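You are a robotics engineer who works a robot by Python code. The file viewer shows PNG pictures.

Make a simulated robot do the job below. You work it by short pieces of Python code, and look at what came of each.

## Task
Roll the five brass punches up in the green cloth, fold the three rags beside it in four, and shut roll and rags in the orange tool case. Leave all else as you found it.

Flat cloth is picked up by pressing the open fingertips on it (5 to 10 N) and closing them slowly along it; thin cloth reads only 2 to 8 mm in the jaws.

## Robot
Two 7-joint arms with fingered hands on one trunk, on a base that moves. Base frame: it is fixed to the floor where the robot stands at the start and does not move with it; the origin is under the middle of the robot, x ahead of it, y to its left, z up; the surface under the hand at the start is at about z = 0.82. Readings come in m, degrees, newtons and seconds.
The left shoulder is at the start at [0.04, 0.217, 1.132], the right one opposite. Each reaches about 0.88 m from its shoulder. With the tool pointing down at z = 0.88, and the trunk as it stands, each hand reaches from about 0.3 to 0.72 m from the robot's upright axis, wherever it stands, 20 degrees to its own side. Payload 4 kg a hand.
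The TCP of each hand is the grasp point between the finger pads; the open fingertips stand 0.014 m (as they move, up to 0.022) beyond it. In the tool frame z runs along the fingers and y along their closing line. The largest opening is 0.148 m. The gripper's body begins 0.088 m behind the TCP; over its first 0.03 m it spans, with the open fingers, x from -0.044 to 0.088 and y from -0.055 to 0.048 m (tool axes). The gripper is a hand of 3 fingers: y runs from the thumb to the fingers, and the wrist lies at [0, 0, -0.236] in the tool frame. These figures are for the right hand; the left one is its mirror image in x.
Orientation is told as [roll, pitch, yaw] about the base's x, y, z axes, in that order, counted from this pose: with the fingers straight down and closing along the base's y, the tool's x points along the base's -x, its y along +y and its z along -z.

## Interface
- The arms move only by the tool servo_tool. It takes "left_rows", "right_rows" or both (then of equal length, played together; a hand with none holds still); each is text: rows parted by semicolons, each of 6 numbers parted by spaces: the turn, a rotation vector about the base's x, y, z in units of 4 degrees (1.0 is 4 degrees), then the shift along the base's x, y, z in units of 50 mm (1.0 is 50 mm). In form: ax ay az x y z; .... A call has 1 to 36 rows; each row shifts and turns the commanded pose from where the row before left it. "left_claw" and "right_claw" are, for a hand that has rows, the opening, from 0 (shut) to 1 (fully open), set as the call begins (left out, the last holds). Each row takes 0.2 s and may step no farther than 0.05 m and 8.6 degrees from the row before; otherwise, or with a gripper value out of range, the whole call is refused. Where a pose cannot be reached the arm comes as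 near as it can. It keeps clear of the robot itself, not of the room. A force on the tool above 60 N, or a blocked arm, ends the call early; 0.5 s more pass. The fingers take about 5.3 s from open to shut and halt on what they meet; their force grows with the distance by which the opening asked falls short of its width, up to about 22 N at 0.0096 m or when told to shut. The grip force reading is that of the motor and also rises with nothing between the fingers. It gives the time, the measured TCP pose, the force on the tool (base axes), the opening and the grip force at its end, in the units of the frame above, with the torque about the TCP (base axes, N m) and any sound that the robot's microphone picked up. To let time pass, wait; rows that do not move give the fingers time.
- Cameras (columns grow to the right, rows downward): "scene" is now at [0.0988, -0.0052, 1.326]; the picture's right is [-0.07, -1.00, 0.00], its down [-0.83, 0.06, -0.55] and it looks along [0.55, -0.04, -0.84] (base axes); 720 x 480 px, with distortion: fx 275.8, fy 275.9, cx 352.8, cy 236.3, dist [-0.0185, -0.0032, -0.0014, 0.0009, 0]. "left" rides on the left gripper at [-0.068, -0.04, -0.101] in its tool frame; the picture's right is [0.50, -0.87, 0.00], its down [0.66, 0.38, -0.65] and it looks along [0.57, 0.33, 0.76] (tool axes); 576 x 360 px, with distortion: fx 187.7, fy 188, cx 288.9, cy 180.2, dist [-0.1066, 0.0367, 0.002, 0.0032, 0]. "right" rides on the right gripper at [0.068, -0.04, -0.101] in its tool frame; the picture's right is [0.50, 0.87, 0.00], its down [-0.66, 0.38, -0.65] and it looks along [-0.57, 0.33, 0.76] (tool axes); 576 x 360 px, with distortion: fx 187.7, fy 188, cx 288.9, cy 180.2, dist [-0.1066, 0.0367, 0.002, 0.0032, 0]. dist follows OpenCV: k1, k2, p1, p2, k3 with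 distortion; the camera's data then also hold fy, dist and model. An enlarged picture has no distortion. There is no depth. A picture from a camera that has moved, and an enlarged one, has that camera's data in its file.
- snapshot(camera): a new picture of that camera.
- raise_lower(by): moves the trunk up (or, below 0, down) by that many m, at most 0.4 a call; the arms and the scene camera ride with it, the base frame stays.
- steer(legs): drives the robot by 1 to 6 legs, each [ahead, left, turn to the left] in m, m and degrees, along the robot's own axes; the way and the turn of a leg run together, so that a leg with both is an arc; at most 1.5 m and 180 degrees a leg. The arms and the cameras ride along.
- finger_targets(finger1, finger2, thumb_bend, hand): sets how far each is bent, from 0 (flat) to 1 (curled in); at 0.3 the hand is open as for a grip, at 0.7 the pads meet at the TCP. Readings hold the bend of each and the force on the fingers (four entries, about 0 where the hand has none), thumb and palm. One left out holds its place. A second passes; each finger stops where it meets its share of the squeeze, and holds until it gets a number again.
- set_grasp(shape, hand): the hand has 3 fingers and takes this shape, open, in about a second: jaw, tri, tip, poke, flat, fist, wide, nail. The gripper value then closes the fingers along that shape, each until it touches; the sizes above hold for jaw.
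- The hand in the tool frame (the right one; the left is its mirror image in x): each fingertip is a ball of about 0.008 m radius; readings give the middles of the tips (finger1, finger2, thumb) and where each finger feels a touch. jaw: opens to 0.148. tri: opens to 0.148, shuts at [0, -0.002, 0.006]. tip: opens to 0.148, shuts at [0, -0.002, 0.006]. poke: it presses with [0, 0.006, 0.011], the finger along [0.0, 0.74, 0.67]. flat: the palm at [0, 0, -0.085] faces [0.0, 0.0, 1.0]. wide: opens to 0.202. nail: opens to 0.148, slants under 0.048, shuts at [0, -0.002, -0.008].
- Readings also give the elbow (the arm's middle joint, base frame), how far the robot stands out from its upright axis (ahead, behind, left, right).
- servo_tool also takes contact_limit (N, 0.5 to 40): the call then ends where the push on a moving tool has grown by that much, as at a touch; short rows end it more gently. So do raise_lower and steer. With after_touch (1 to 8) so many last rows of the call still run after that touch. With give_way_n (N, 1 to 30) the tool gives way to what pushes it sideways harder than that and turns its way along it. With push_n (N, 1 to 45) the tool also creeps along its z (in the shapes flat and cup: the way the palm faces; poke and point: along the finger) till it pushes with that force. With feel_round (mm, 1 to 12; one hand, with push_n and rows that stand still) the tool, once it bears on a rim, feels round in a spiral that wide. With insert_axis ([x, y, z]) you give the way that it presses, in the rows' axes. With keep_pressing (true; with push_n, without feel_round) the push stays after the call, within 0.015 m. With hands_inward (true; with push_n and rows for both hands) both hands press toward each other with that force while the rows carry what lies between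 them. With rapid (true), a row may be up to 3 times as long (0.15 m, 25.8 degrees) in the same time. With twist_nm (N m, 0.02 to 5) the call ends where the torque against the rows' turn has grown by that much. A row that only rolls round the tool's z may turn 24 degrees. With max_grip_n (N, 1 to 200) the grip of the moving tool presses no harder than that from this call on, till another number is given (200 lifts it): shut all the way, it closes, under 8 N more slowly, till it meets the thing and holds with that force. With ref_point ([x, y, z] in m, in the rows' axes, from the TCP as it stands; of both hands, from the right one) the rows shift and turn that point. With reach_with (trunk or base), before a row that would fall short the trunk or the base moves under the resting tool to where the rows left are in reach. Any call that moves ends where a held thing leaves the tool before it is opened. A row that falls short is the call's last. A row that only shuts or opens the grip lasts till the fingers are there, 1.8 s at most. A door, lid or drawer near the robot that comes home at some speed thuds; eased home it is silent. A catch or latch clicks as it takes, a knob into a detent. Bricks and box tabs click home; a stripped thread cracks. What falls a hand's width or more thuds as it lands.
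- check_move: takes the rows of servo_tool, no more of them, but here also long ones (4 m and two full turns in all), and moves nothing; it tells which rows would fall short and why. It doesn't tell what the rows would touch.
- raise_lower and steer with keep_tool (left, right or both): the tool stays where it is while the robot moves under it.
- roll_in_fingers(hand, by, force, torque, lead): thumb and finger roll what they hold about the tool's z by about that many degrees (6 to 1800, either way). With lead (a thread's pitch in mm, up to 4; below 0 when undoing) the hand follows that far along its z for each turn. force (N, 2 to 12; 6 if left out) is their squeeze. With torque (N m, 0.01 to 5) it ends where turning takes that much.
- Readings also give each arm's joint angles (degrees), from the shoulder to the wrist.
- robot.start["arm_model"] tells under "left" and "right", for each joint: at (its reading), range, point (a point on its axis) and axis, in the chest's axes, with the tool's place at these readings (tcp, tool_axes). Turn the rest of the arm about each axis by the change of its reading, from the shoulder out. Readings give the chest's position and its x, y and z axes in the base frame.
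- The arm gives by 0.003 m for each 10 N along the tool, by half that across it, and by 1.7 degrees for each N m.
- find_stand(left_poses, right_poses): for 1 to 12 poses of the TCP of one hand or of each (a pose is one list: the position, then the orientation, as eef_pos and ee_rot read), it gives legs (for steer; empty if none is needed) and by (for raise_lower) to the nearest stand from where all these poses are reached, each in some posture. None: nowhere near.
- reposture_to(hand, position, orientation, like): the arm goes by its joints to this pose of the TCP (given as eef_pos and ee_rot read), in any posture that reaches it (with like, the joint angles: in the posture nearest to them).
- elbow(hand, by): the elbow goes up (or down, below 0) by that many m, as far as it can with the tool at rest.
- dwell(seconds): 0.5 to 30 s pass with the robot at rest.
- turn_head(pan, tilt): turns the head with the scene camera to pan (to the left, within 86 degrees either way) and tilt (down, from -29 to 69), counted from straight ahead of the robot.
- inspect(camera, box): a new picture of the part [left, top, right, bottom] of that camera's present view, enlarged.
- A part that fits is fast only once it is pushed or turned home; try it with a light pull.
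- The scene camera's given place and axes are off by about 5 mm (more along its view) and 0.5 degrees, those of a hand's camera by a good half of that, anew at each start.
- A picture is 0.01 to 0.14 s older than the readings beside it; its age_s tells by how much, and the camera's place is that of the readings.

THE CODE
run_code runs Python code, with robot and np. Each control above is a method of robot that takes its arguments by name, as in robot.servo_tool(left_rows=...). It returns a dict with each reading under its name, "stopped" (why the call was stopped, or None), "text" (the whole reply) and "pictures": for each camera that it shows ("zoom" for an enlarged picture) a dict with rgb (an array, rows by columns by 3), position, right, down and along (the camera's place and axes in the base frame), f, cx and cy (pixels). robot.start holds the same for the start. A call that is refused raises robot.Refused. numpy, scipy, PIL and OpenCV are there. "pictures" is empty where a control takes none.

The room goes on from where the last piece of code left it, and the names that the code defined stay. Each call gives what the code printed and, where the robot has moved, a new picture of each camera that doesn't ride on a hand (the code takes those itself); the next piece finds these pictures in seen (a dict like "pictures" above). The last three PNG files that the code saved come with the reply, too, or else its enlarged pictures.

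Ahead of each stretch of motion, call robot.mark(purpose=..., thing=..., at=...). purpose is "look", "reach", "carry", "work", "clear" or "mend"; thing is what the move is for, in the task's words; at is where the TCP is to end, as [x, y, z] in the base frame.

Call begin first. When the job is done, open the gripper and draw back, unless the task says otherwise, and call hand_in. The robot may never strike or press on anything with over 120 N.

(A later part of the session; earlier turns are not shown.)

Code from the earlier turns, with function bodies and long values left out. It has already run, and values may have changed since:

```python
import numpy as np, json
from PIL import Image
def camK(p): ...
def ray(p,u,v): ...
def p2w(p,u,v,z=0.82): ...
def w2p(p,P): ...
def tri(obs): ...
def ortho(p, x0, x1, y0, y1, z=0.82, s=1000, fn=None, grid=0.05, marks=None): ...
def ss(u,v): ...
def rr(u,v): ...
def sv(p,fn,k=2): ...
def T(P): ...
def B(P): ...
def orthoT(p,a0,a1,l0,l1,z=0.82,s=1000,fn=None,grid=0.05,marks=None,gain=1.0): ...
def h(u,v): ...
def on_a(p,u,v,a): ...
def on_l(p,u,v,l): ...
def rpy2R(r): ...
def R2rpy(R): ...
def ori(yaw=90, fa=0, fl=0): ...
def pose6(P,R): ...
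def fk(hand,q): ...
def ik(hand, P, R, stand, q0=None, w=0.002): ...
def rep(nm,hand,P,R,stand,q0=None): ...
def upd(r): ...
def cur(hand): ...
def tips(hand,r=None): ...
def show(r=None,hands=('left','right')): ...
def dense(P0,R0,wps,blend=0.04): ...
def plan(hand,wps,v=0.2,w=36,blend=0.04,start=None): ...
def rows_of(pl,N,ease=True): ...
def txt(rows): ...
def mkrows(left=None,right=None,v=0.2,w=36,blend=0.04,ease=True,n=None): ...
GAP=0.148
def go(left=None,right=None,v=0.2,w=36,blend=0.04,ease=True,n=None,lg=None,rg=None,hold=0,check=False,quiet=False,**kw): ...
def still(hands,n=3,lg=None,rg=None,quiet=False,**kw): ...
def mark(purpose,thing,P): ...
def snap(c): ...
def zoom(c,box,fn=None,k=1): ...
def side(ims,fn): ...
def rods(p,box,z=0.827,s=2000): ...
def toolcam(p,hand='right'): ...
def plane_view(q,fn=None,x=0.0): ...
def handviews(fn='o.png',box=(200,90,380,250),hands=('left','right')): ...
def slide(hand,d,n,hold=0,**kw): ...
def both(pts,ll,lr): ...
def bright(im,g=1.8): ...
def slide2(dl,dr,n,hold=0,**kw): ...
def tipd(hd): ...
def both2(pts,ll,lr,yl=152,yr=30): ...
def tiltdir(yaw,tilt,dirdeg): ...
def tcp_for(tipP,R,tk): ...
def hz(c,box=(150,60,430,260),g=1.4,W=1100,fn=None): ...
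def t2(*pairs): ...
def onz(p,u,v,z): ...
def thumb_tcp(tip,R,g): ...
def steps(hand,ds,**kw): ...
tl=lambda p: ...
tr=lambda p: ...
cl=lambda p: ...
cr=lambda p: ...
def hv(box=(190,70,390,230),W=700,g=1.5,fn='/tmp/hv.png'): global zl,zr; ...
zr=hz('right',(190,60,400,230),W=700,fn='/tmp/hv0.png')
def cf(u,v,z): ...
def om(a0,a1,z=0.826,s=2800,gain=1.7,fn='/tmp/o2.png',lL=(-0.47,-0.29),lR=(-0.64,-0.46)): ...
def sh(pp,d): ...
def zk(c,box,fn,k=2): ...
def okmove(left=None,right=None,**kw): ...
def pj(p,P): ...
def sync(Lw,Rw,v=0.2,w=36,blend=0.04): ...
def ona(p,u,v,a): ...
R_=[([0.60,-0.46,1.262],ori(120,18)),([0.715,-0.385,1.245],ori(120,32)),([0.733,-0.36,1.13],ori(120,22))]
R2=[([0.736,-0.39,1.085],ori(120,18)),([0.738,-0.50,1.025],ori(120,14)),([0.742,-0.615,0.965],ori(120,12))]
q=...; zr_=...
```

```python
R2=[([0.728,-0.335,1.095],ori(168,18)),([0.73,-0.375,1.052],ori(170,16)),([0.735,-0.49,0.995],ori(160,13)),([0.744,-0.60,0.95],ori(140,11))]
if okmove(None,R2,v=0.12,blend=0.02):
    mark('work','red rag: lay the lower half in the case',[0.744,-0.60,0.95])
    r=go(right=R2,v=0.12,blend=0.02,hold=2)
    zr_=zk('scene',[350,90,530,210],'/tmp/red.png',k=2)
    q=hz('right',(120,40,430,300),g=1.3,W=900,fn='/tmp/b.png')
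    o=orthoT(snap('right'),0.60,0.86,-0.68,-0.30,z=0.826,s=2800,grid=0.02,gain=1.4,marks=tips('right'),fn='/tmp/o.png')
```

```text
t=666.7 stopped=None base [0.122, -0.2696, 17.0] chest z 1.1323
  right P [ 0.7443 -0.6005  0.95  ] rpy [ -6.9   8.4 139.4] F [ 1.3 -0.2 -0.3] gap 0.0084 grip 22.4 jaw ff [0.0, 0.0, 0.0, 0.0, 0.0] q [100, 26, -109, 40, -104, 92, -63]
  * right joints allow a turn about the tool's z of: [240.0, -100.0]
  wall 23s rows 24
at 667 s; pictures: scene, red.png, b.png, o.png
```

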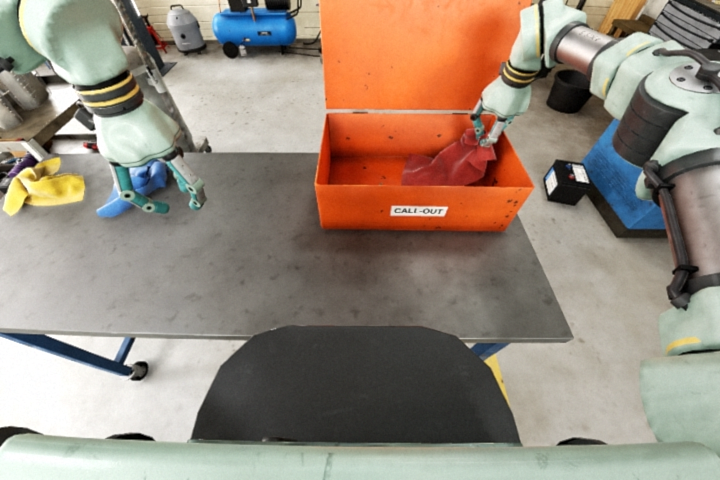

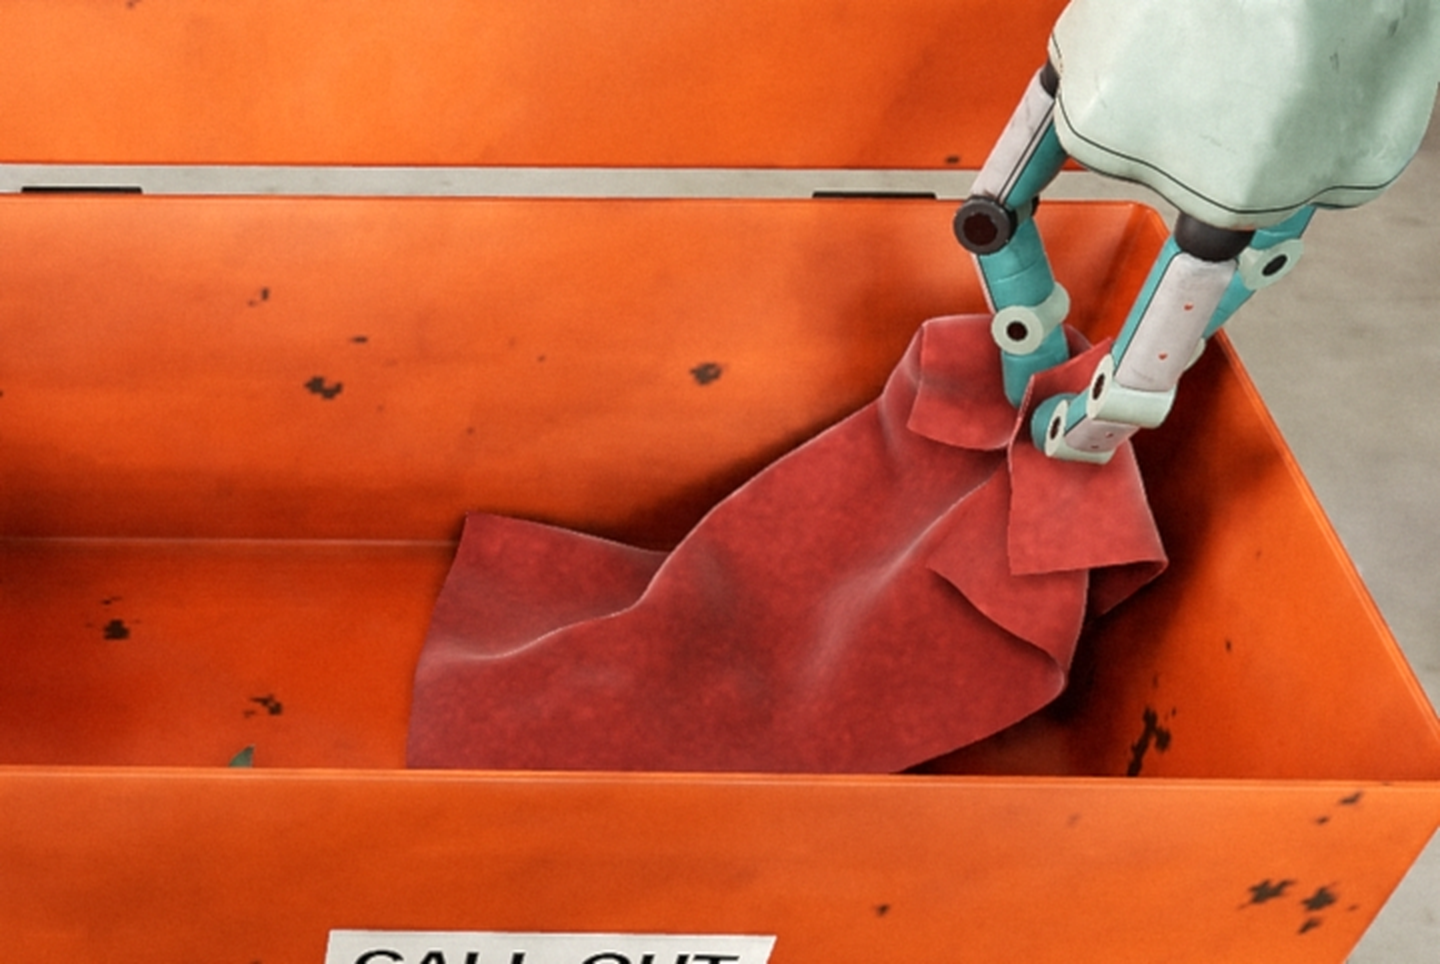

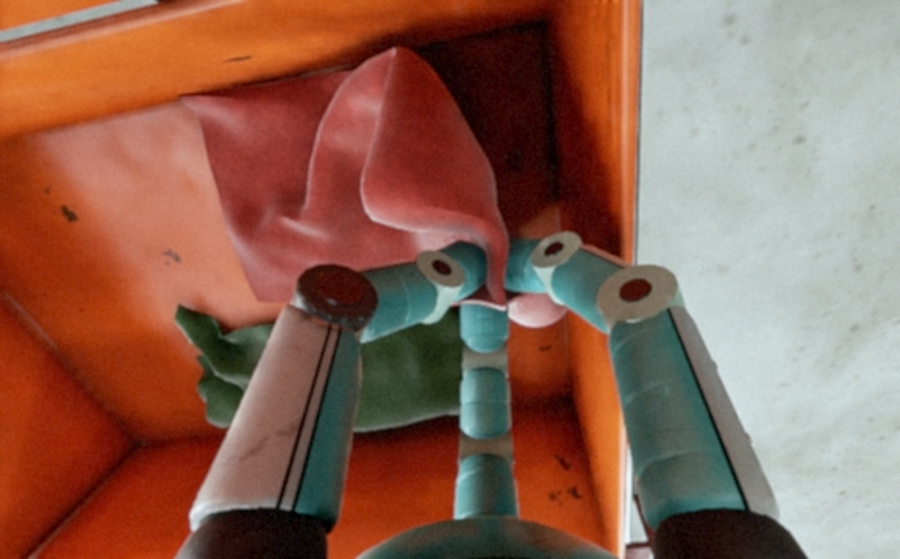

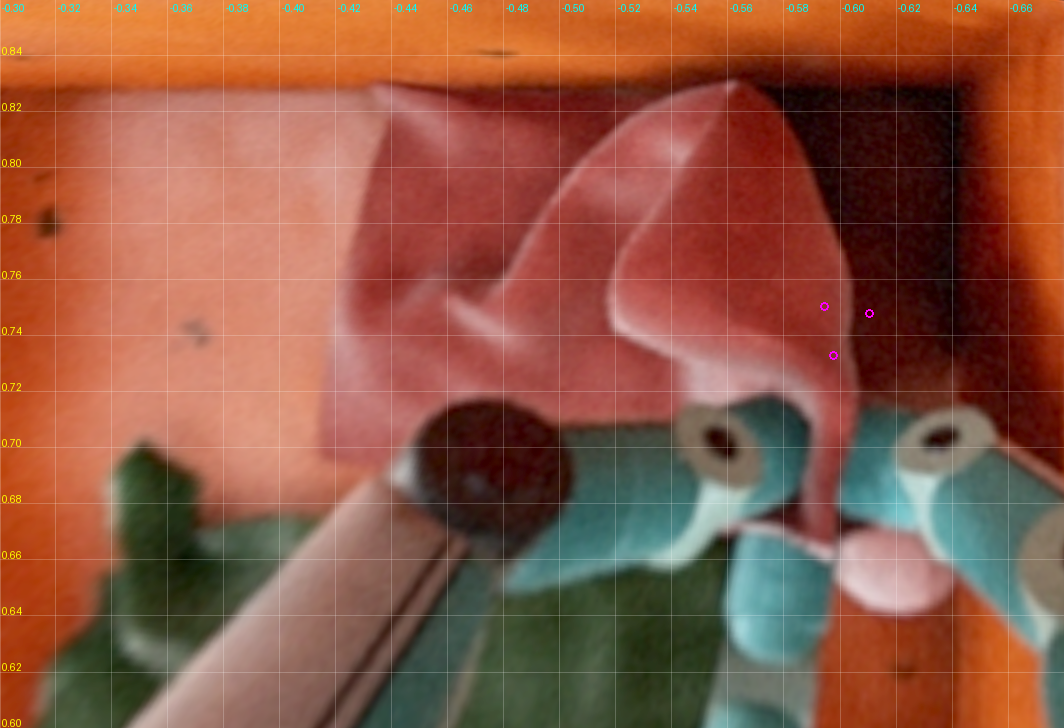

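```python
R2=[([0.738,-0.565,0.952],ori(138,11)),([0.742,-0.51,0.935],ori(130,11)),([0.75,-0.478,0.895],ori(120,12))]
if okmove(None,R2,v=0.08,blend=0.02):
    mark('work','red rag: second fold',[0.75,-0.478,0.895])
    r=go(right=R2,v=0.08,blend=0.02,hold=2)
    zr_=zk('scene',[370,110,520,200],'/tmp/red.png',k=2)
    q=hz('right',(120,0,460,280),g=1.3,W=900,fn='/tmp/b.png')
    o=orthoT(snap('right'),0.62,0.86,-0.68,-0.34,z=0.83,s=2800,grid=0.02,gain=1.4,marks=tips('right'),fn='/tmp/o.png')
```

```text
t=669.9 stopped=None base [0.122, -0.2696, 17.0] chest z 1.1323
  right P [ 0.75   -0.4768  0.8944] rpy [-10.4   5.8 119.4] F [ 0.6 -0.4  0.3] gap 0.0083 grip 22.4 jaw ff [0.0, 0.0, 0.0, 0.0, 0.0] q [95, 16, -106, 45, -107, 86, -26]
  * right joints allow a turn about the tool's z of: [210.0, -140.0]
  wall 12s rows 13
at 670 s; pictures: scene, red.png, b.png, o.png
```

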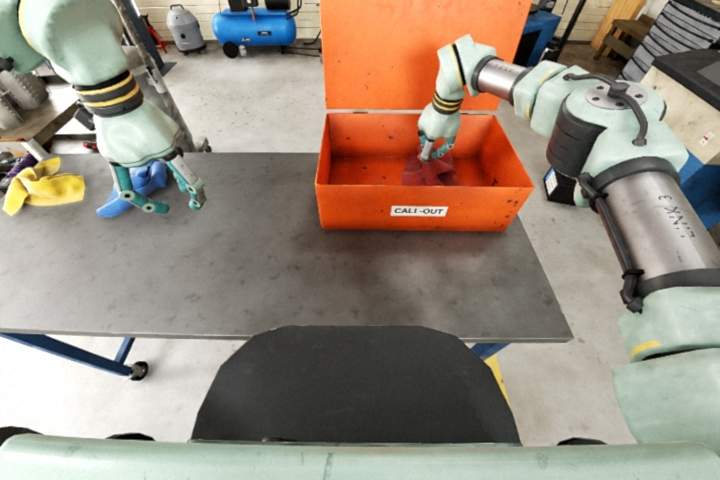

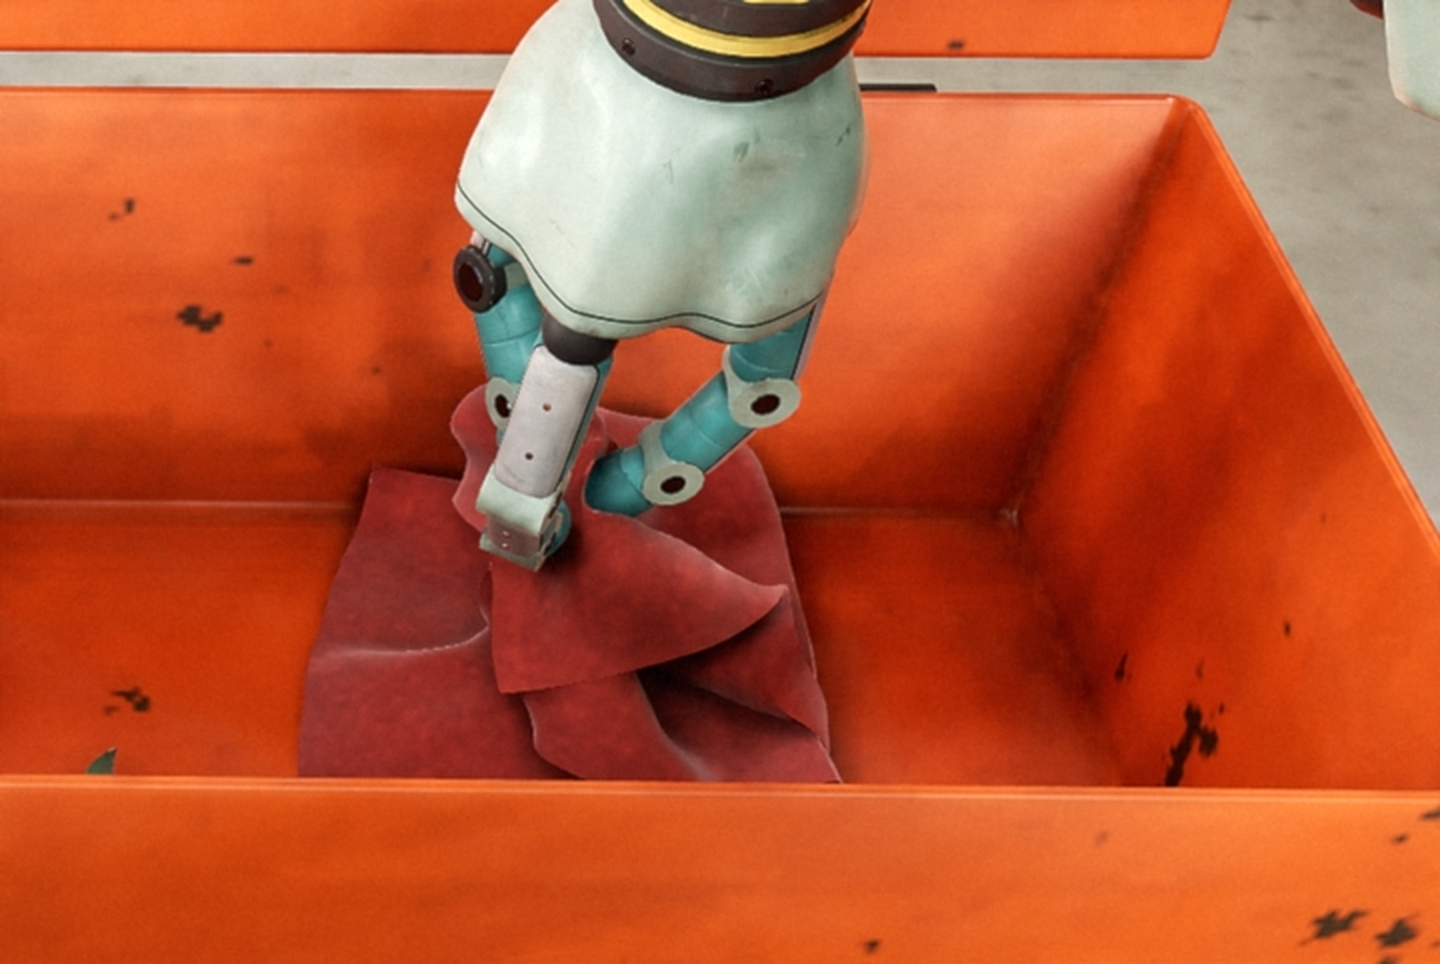

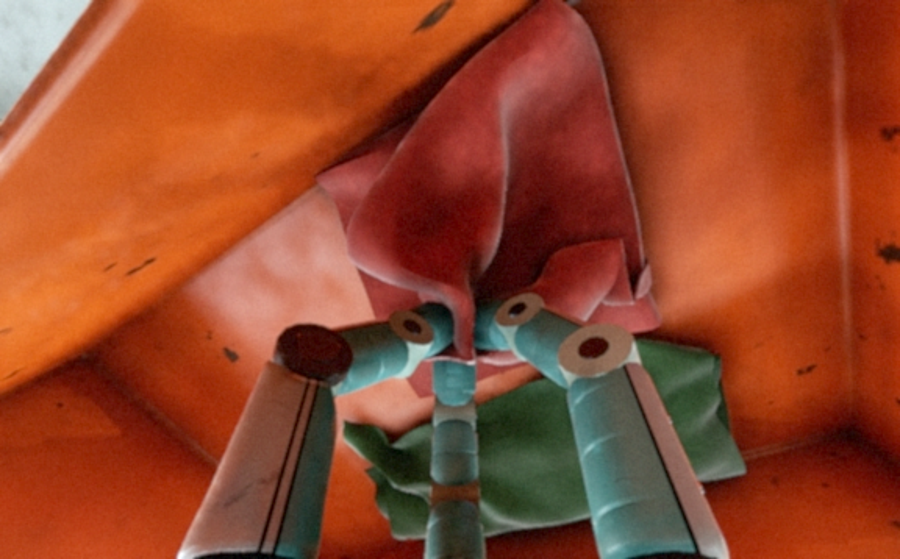

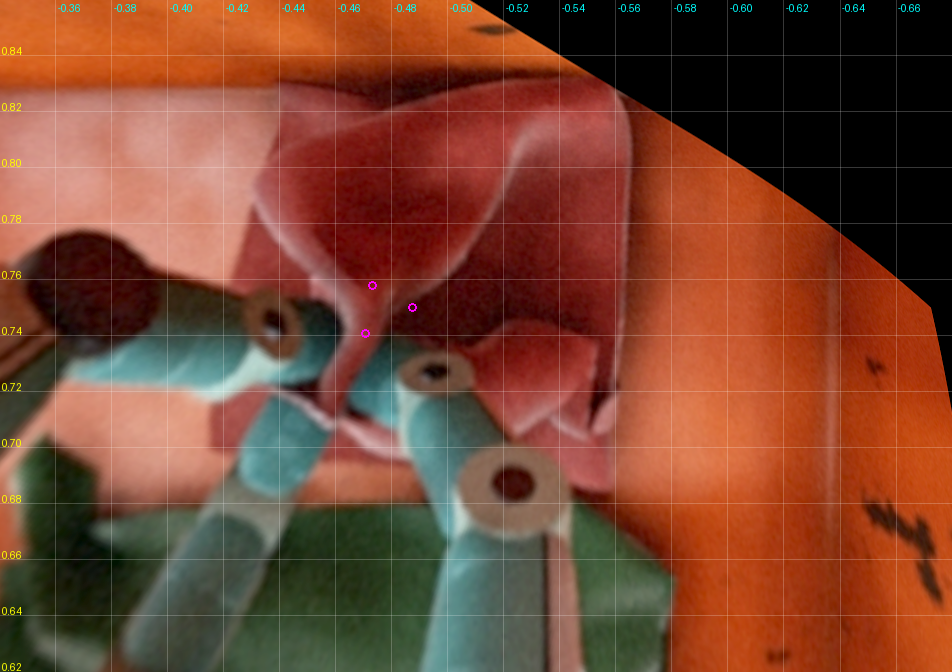

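```python
R2=[([0.752,-0.462,0.885],ori(120,12,16)),([0.754,-0.460,0.862],ori(120,11,16)),([0.755,-0.466,0.853],ori(120,10,0))]
if okmove(None,R2,v=0.06,blend=0.01):
    mark('work','red rag: second fold',[0.755,-0.466,0.843])
    r=go(right=R2,v=0.06,w=24,blend=0.008,quiet=True)
    r=slide('right',[0,0,-0.014],5,contact_limit=3)
    z0=zk('scene',[370,110,520,200],'/tmp/red0.png',k=1)
    r=slide('right',[0.0,0.018,0],9,hold=1,right_claw=0.055/GAP,push_n=3.5)
    print(tips('right'))
    zr_=zk('scene',[370,110,520,200],'/tmp/red.png',k=2)
    o=orthoT(snap('right'),0.62,0.86,-0.68,-0.34,z=0.83,s=2800,grid=0.02,gain=1.4,marks=tips('right'),fn='/tmp/o.png')
```

```text
t=673.9 stopped=stopped in row 4 (right hand): the force on the tool changed by as much as was asked; the commanded pose now lies on the row's line, as far along as the tool got base [0.122, -0.2696, 17.0] chest z 1.1323
  right P [ 0.756  -0.4674  0.85  ] rpy [ -8.8   5.1 119.7] F [ 1.2 -0.4  1.4] gap 0.0083 grip 22.0 jaw ff [0.0, 0.0, 0.1, 0.0, 0.0] q [90, 10, -106, 33, -105, 85, -32]
  * right joints allow a turn about the tool's z of: [210.0, -140.0] | stopped in row 4 (right hand): the force on the tool changed by as much as was asked; the commanded pose now lies on the row's line, as far along as the tool got
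t=676.3 stopped=None base [0.122, -0.2696, 17.0] chest z 1.1323
  right P [ 0.7564 -0.4491  0.8455] rpy [ -8.7   5.1 119.7] F [ 1.2 -1.3  3.3] gap 0.056 grip 0.0 jaw ff [0.1, 0.1, 0.1, 0.0, 0.1] q [89, 8, -106, 30, -105, 85, -32]
  * right joints allow a turn about the tool's z of: [210.0, -140.0]
[[ 0.7577 -0.485   0.8388]
 [ 0.7281 -0.4324  0.8354]
 [ 0.7881 -0.4308  0.8452]]
at 676 s; pictures: scene, red0.png, red.png, o.png
```

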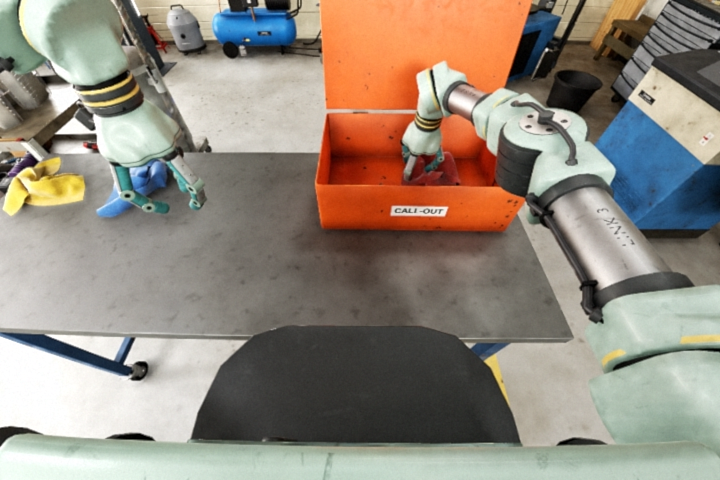

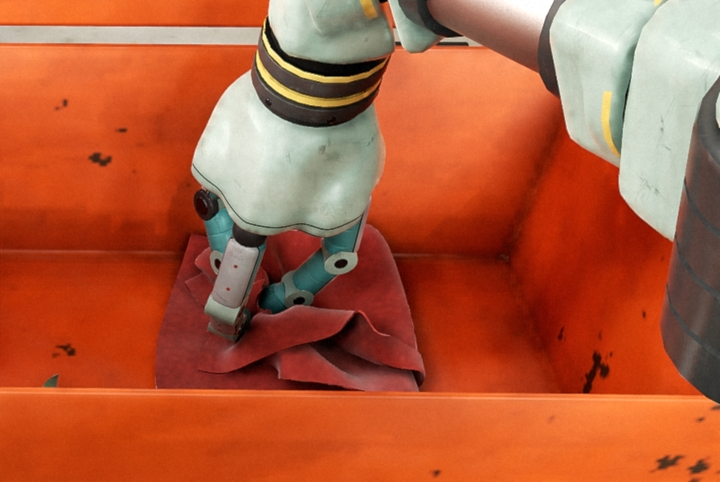

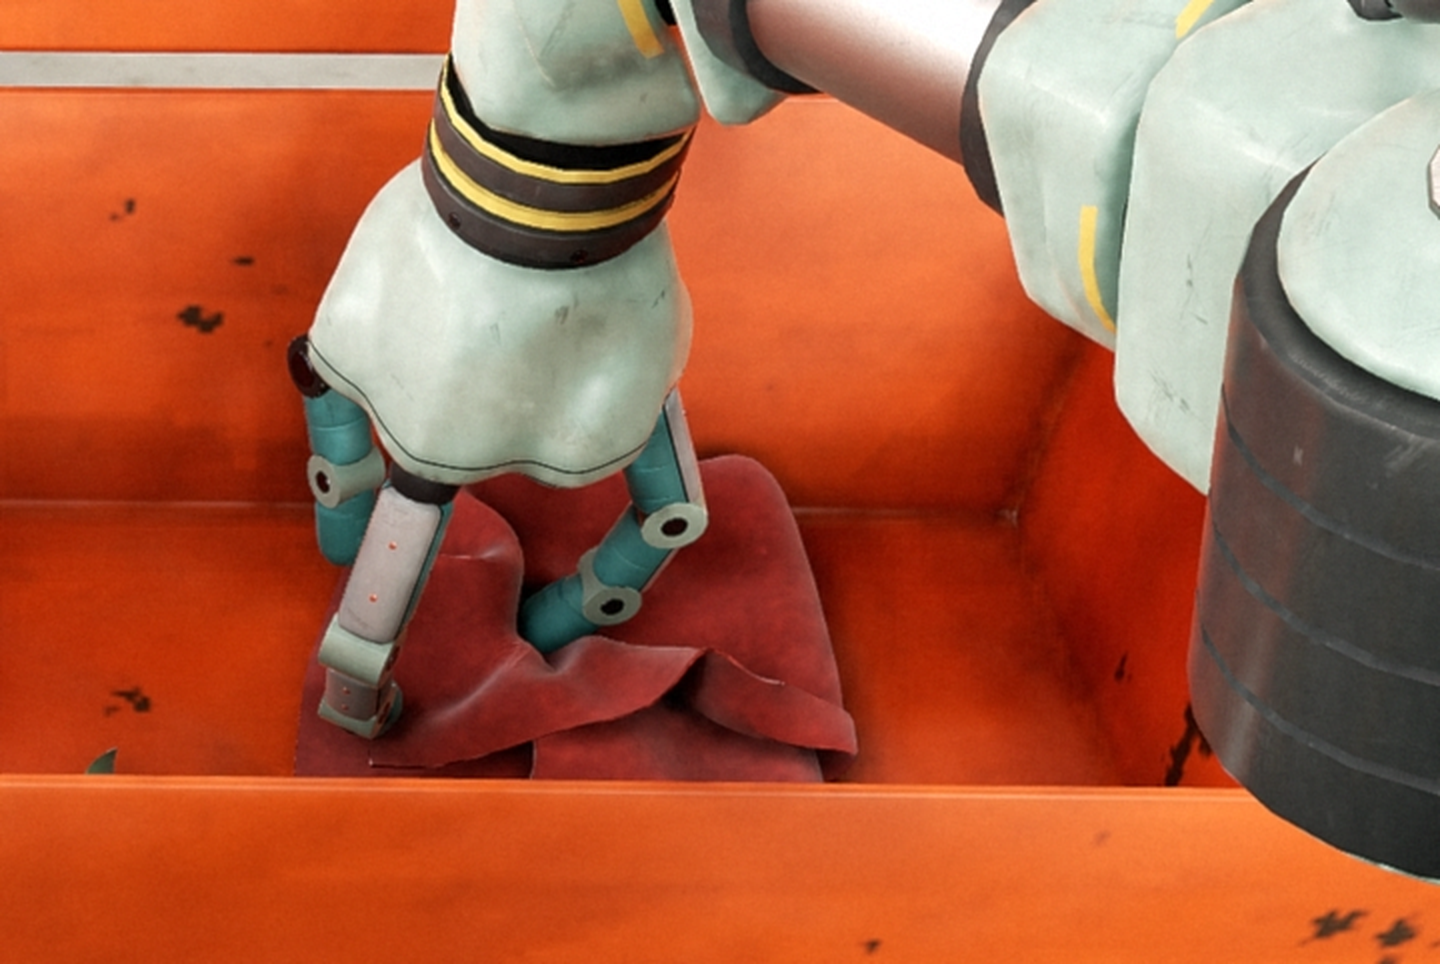

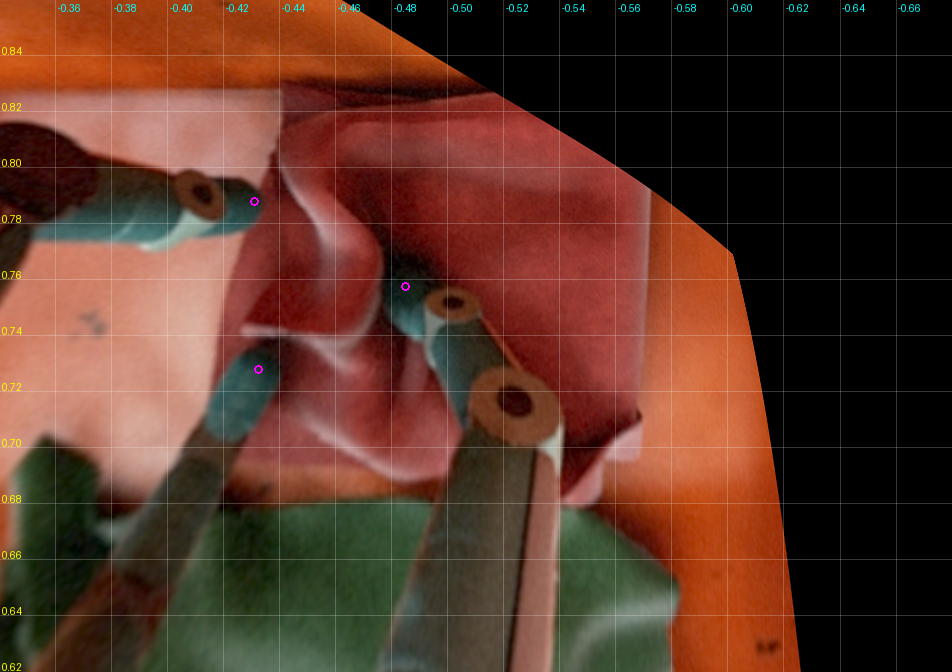

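```python
mark('clear','red rag',[0.73,-0.40,0.94])
r=go(right=[([0.755,-0.447,0.88],ori(120,11)),([0.735,-0.40,0.94],ori(120,11))],v=0.12,hold=1)
zr_=zk('scene',[380,125,490,195],'/tmp/red.png',k=2)
q=hz('right',(190,0,480,200),g=1.4,W=1100,fn='/tmp/b.png')
o=orthoT(snap('right'),0.64,0.86,-0.62,-0.36,z=0.835,s=3800,grid=0.02,gain=1.5,fn='/tmp/o.png')
```

```text
t=678.2 stopped=None base [0.122, -0.2696, 17.0] chest z 1.1323
  right P [ 0.7341 -0.3996  0.9384] rpy [ -9.5   5.7 119.7] F [ 0.9 -0.3 -0.2] gap 0.0559 grip 0.0 jaw ff [0.1, 0.0, 0.0, 0.0, 0.0] q [100, 9, -107, 46, -107, 91, -21]
  * right joints allow a turn about the tool's z of: [200.0, -150.0]
  wall 5s rows 8
at 678 s; pictures: scene, red.png, b.png, o.png
```

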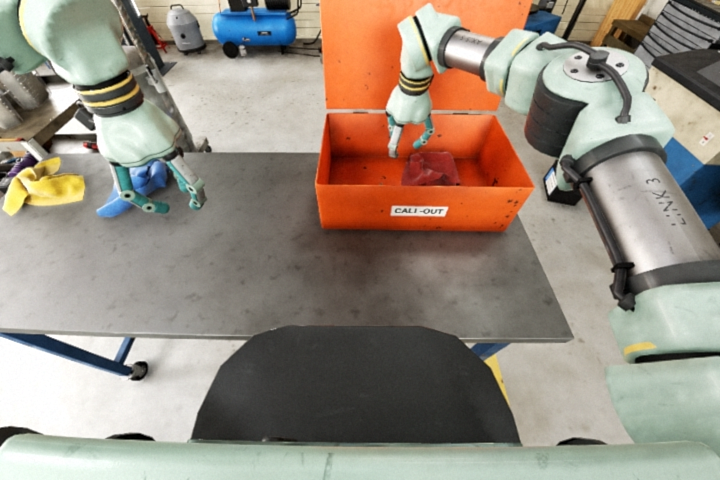

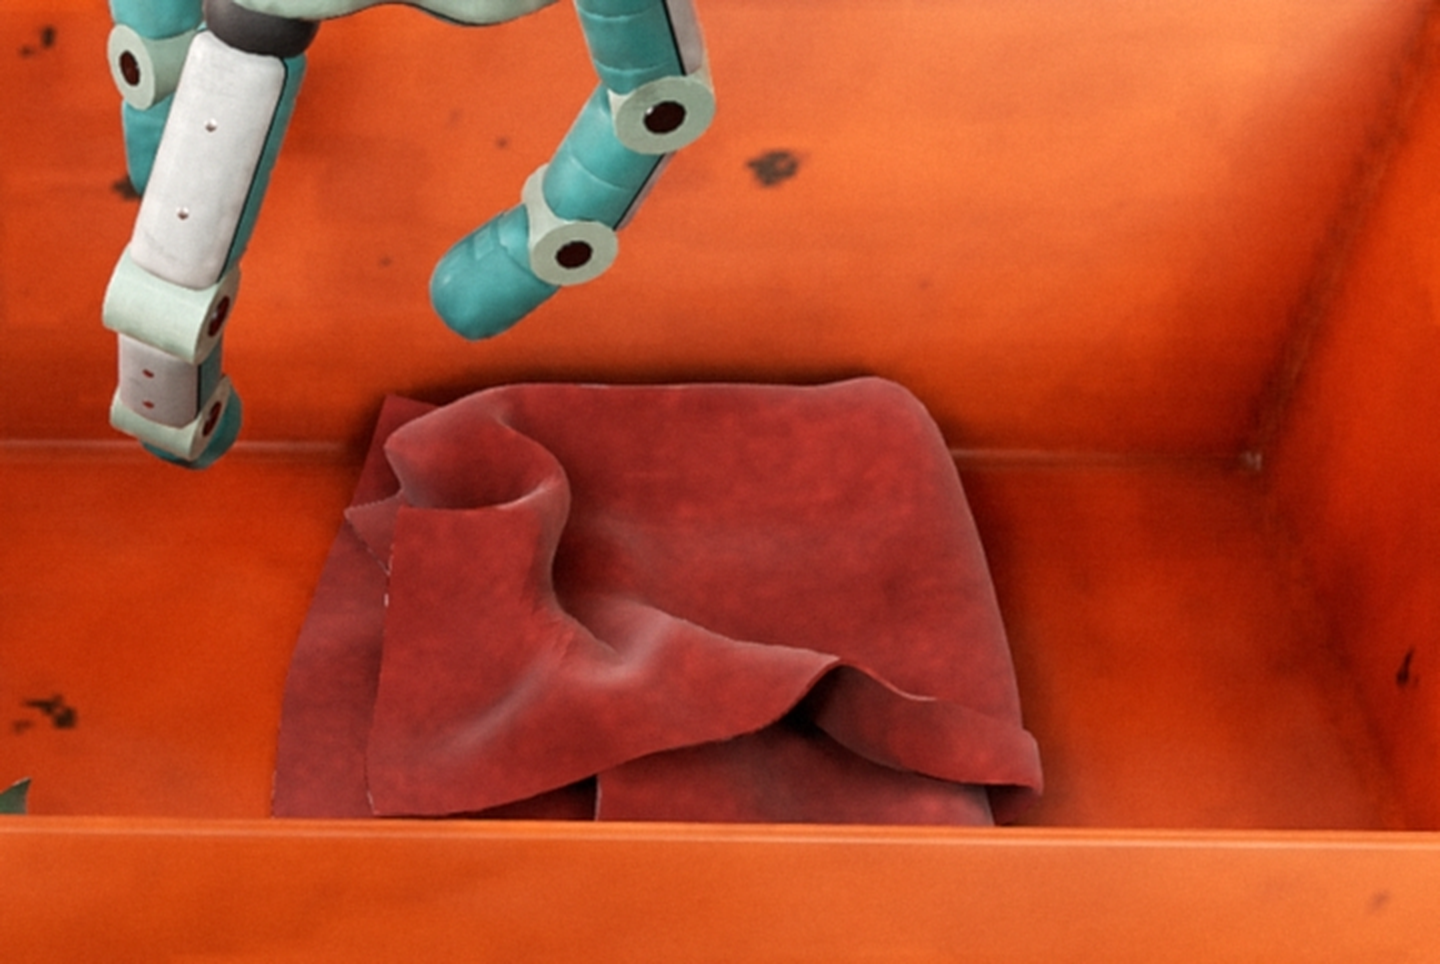

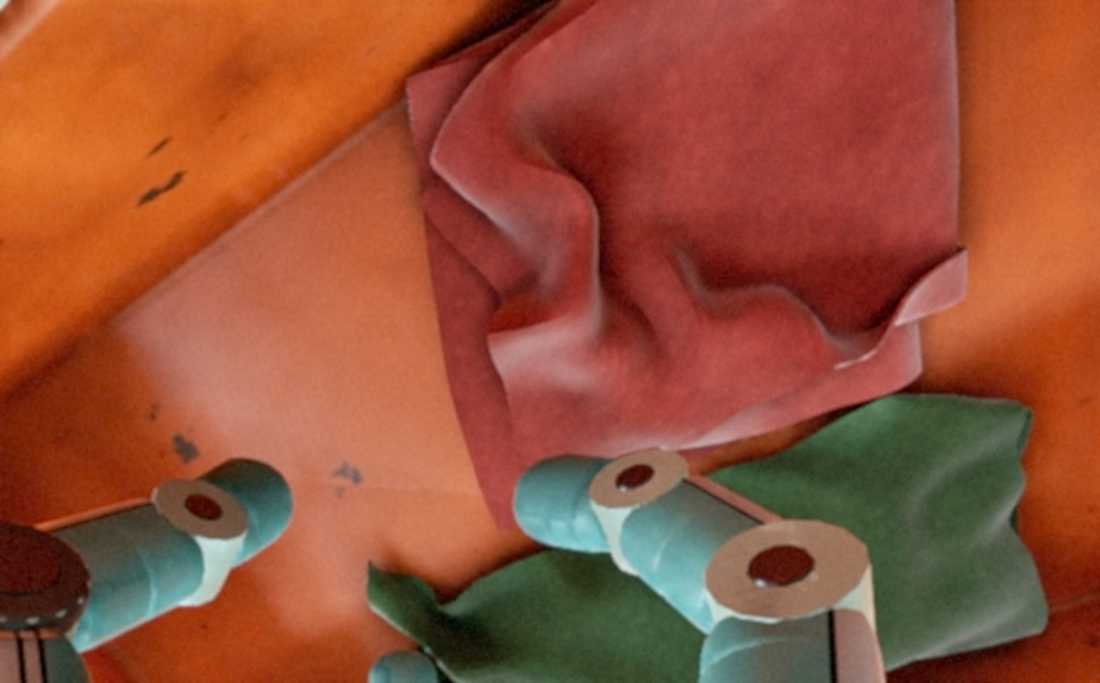

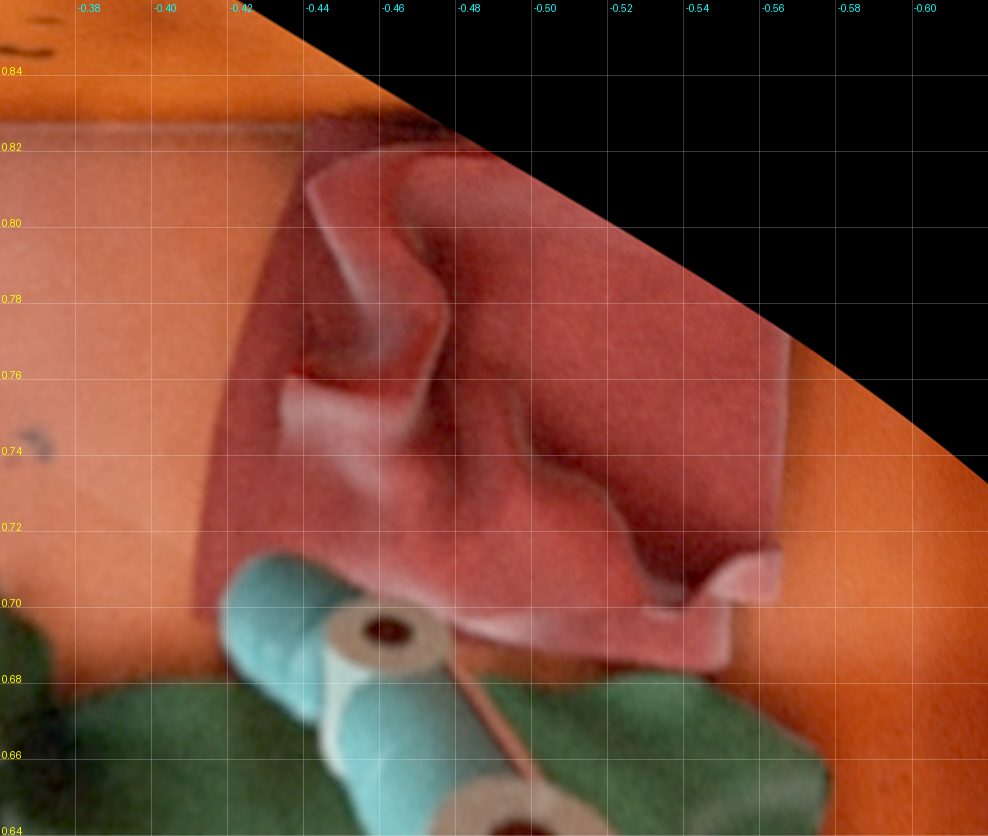

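```python
mark('mend','red rag: free the tucked corner',[0.757,-0.458,0.85])
r=go(right=[([0.755,-0.45,0.895],ori(120,11)),([0.757,-0.458,0.868],ori(120,10)),([0.757,-0.458,0.849],ori(120,10))],v=0.1,blend=0.012,rg=0.042,quiet=True)
r=still('right',7,right_claw=0)
tipd('right')
r=go(right=[([0.755,-0.475,0.885],ori(120,11,8)),([0.752,-0.50,0.925],ori(120,12,25))],v=0.07,w=24,hold=2)
tipd('right')
zr_=zk('scene',[370,110,520,200],'/tmp/red.png',k=2)
q=hz('right',(120,0,460,280),g=1.3,W=900,fn='/tmp/b.png')
```

```text
t=684.0 stopped=None base [0.122, -0.2696, 17.0] chest z 1.1323
  right P [ 0.757  -0.4579  0.8492] rpy [ -8.8   4.7 119.6] F [0.9 0.1 1.6] gap 0.0014 grip 22.2 jaw ff [0.0, 0.0, 0.1, 0.0, 0.1] q [89, 9, -106, 31, -104, 85, -32]
  * right joints allow a turn about the tool's z of: [210.0, -140.0]
right tip dist [0.0179, 0.0173, 0.017] mid [ 0.7571 -0.4585  0.8422]
t=687.2 stopped=None base [0.122, -0.2696, 17.0] chest z 1.1323
  right P [ 0.7523 -0.5007  0.9246] rpy [-23.3 -15.3 122.9] F [ 0.9 -0.4 -0.2] gap 0.0014 grip 21.5 jaw ff [0.0, 0.0, 0.0, 0.1, 0.1] q [91, 25, -92, 38, -91, 86, -45]
  * right joints allow a turn about the tool's z of: [220.0, -120.0]
  wall 18s rows 11
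right tip dist [0.0179, 0.0173, 0.017] mid [ 0.7527 -0.4983  0.918 ]
at 687 s; pictures: scene, red.png, b.png
```

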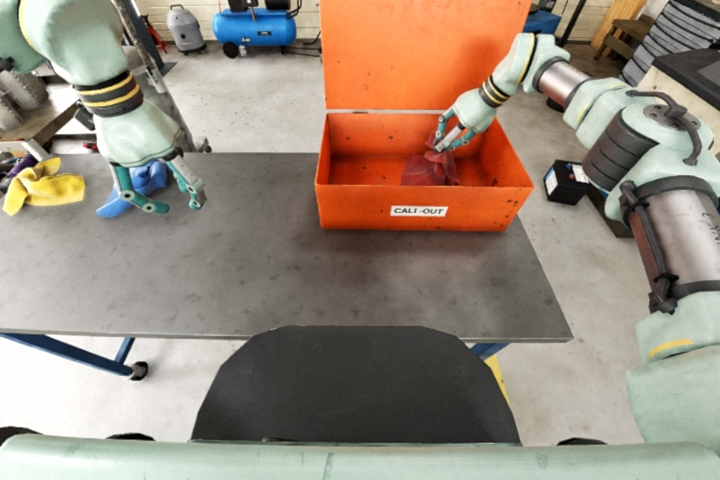

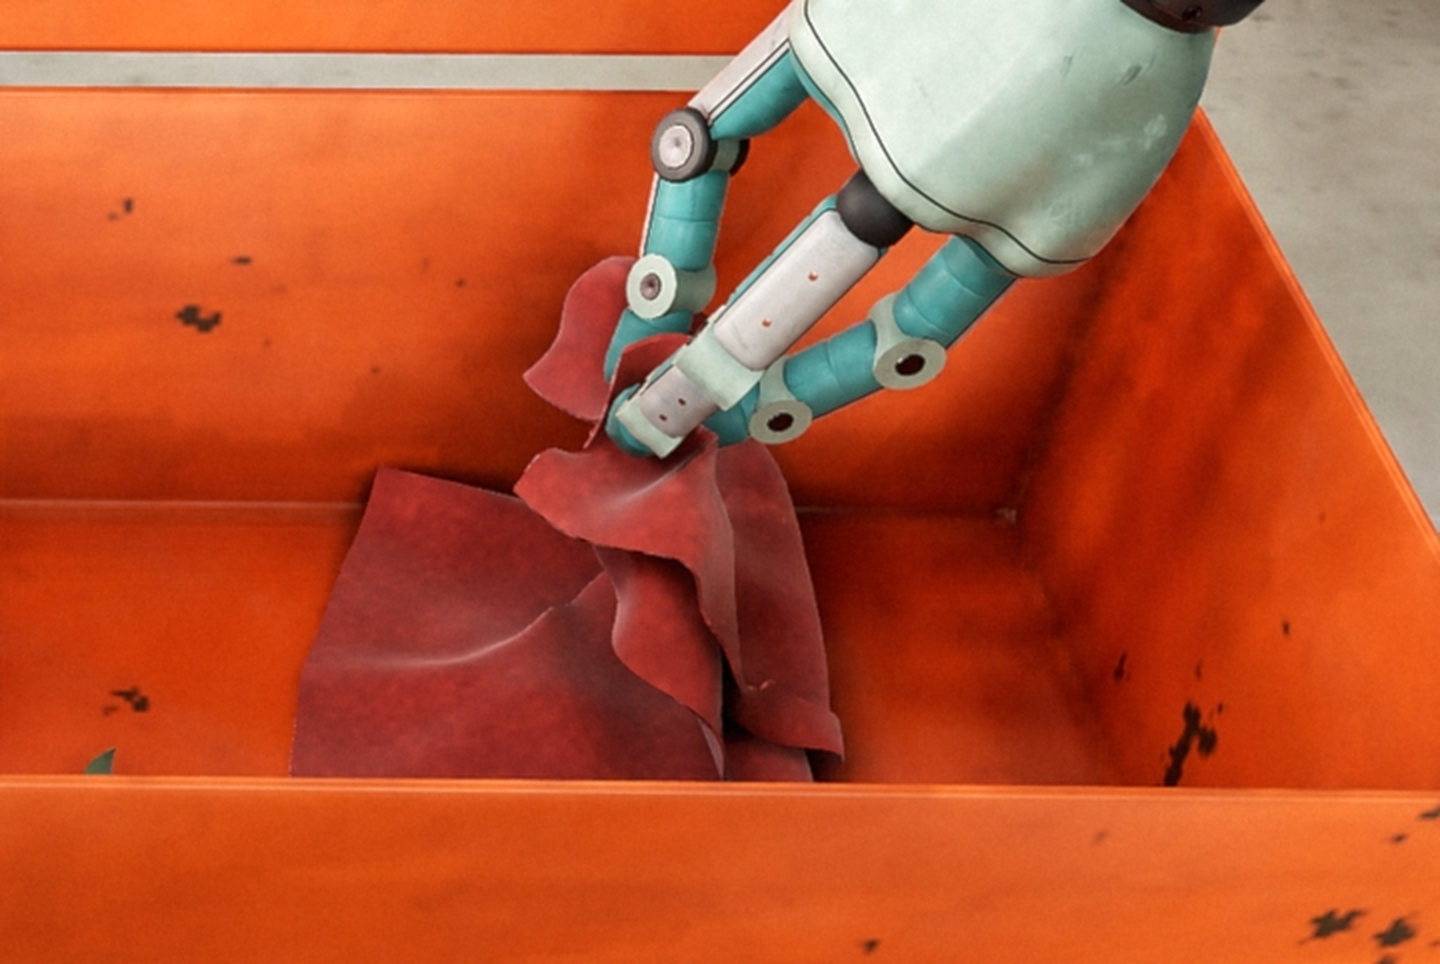

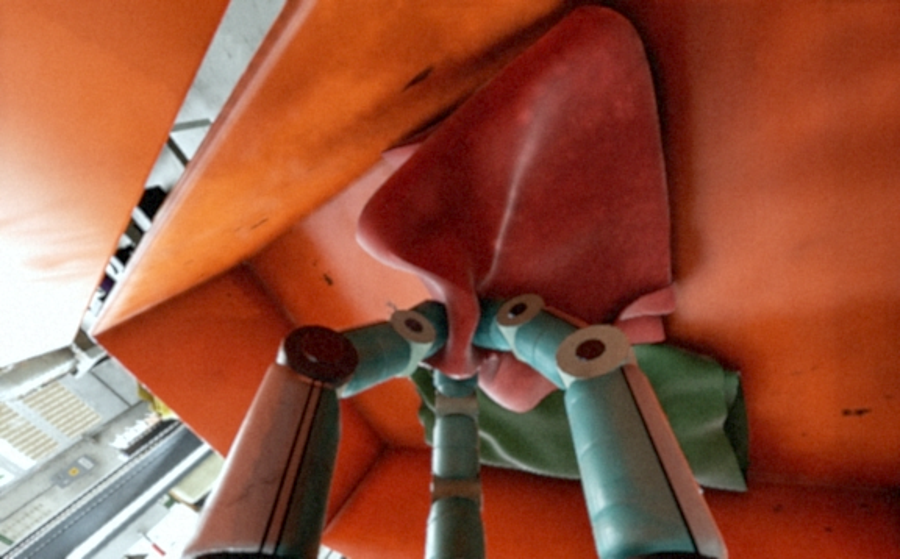

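```python
z_=zk('scene',[412,135,472,190],'/tmp/red.png',k=2)
Image.fromarray(np.clip(np.array(Image.open('/tmp/red.png')).astype(float)*1.5,0,255).astype('uint8')).save('/tmp/red.png')
for uv in [(597,548),(612,640),(700,710),(722,770),(515,490),(525,378)]:
    print(uv,[ona(zr_,*uv,a_) for a_ in (0.70,0.72,0.74)])
```

```text
(597, 548) [array([ 0.7  , -0.484,  0.911]), array([ 0.72 , -0.491,  0.896]), array([ 0.74 , -0.498,  0.881])]
(612, 640) [array([ 0.7  , -0.495,  0.881]), array([ 0.72 , -0.502,  0.865]), array([ 0.74 , -0.509,  0.849])]
(700, 710) [array([ 0.7  , -0.524,  0.857]), array([ 0.72 , -0.533,  0.84 ]), array([ 0.74 , -0.541,  0.823])]
(722, 770) [array([ 0.7  , -0.536,  0.836]), array([ 0.72 , -0.545,  0.818]), array([ 0.74 , -0.554,  0.8  ])]
(515, 490) [array([ 0.7  , -0.459,  0.928]), array([ 0.72 , -0.465,  0.914]), array([ 0.74 , -0.471,  0.899])]
(525, 378) [array([ 0.7  , -0.455,  0.96 ]), array([ 0.72 , -0.461,  0.947]), array([ 0.74 , -0.467,  0.934])]
at 687 s; pictures: red.png
```

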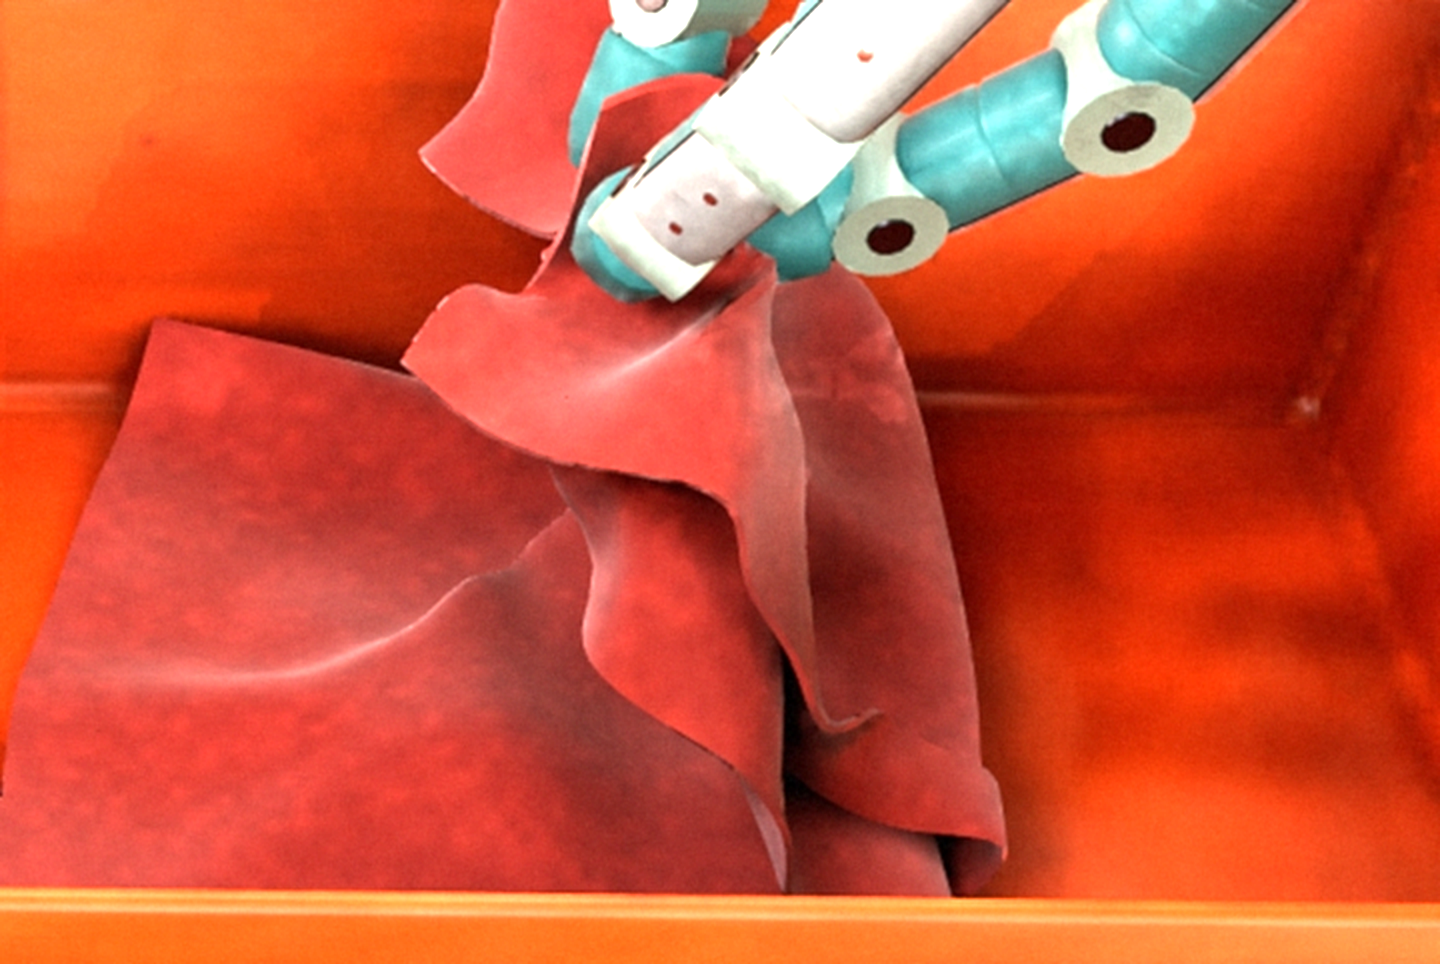

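```python
R2=[([0.748,-0.545,0.942],ori(120,12,8)),([0.745,-0.592,0.935],ori(120,12,-10))]
if okmove(None,R2,v=0.08,blend=0.02):
    mark('mend','red rag: free the tucked corner',[0.745,-0.592,0.935])
    r=go(right=R2,v=0.08,w=30,blend=0.02,hold=2)
    zr_=zk('scene',[390,110,510,195],'/tmp/red.png',k=2)
    Image.fromarray(np.clip(np.array(Image.open('/tmp/red.png')).astype(float)*1.3,0,255).astype('uint8')).save('/tmp/red.png')
    q=hz('right',(120,40,430,300),g=1.3,W=900,fn='/tmp/b.png')
```

```text
t=689.2 stopped=None base [0.122, -0.2696, 17.0] chest z 1.1323
  right P [ 0.7449 -0.5917  0.9345] rpy [ -5.5  14.7 119.3] F [1.  0.5 0. ] gap 0.0015 grip 21.7 jaw ff [0.0, 0.1, 0.0, 0.0, 0.1] q [101, 23, -113, 47, -111, 91, -33]
  * right joints allow a turn about the tool's z of: [210.0, -140.0]
  wall 14s rows 10
at 691 s; pictures: scene, red.png, b.png
```

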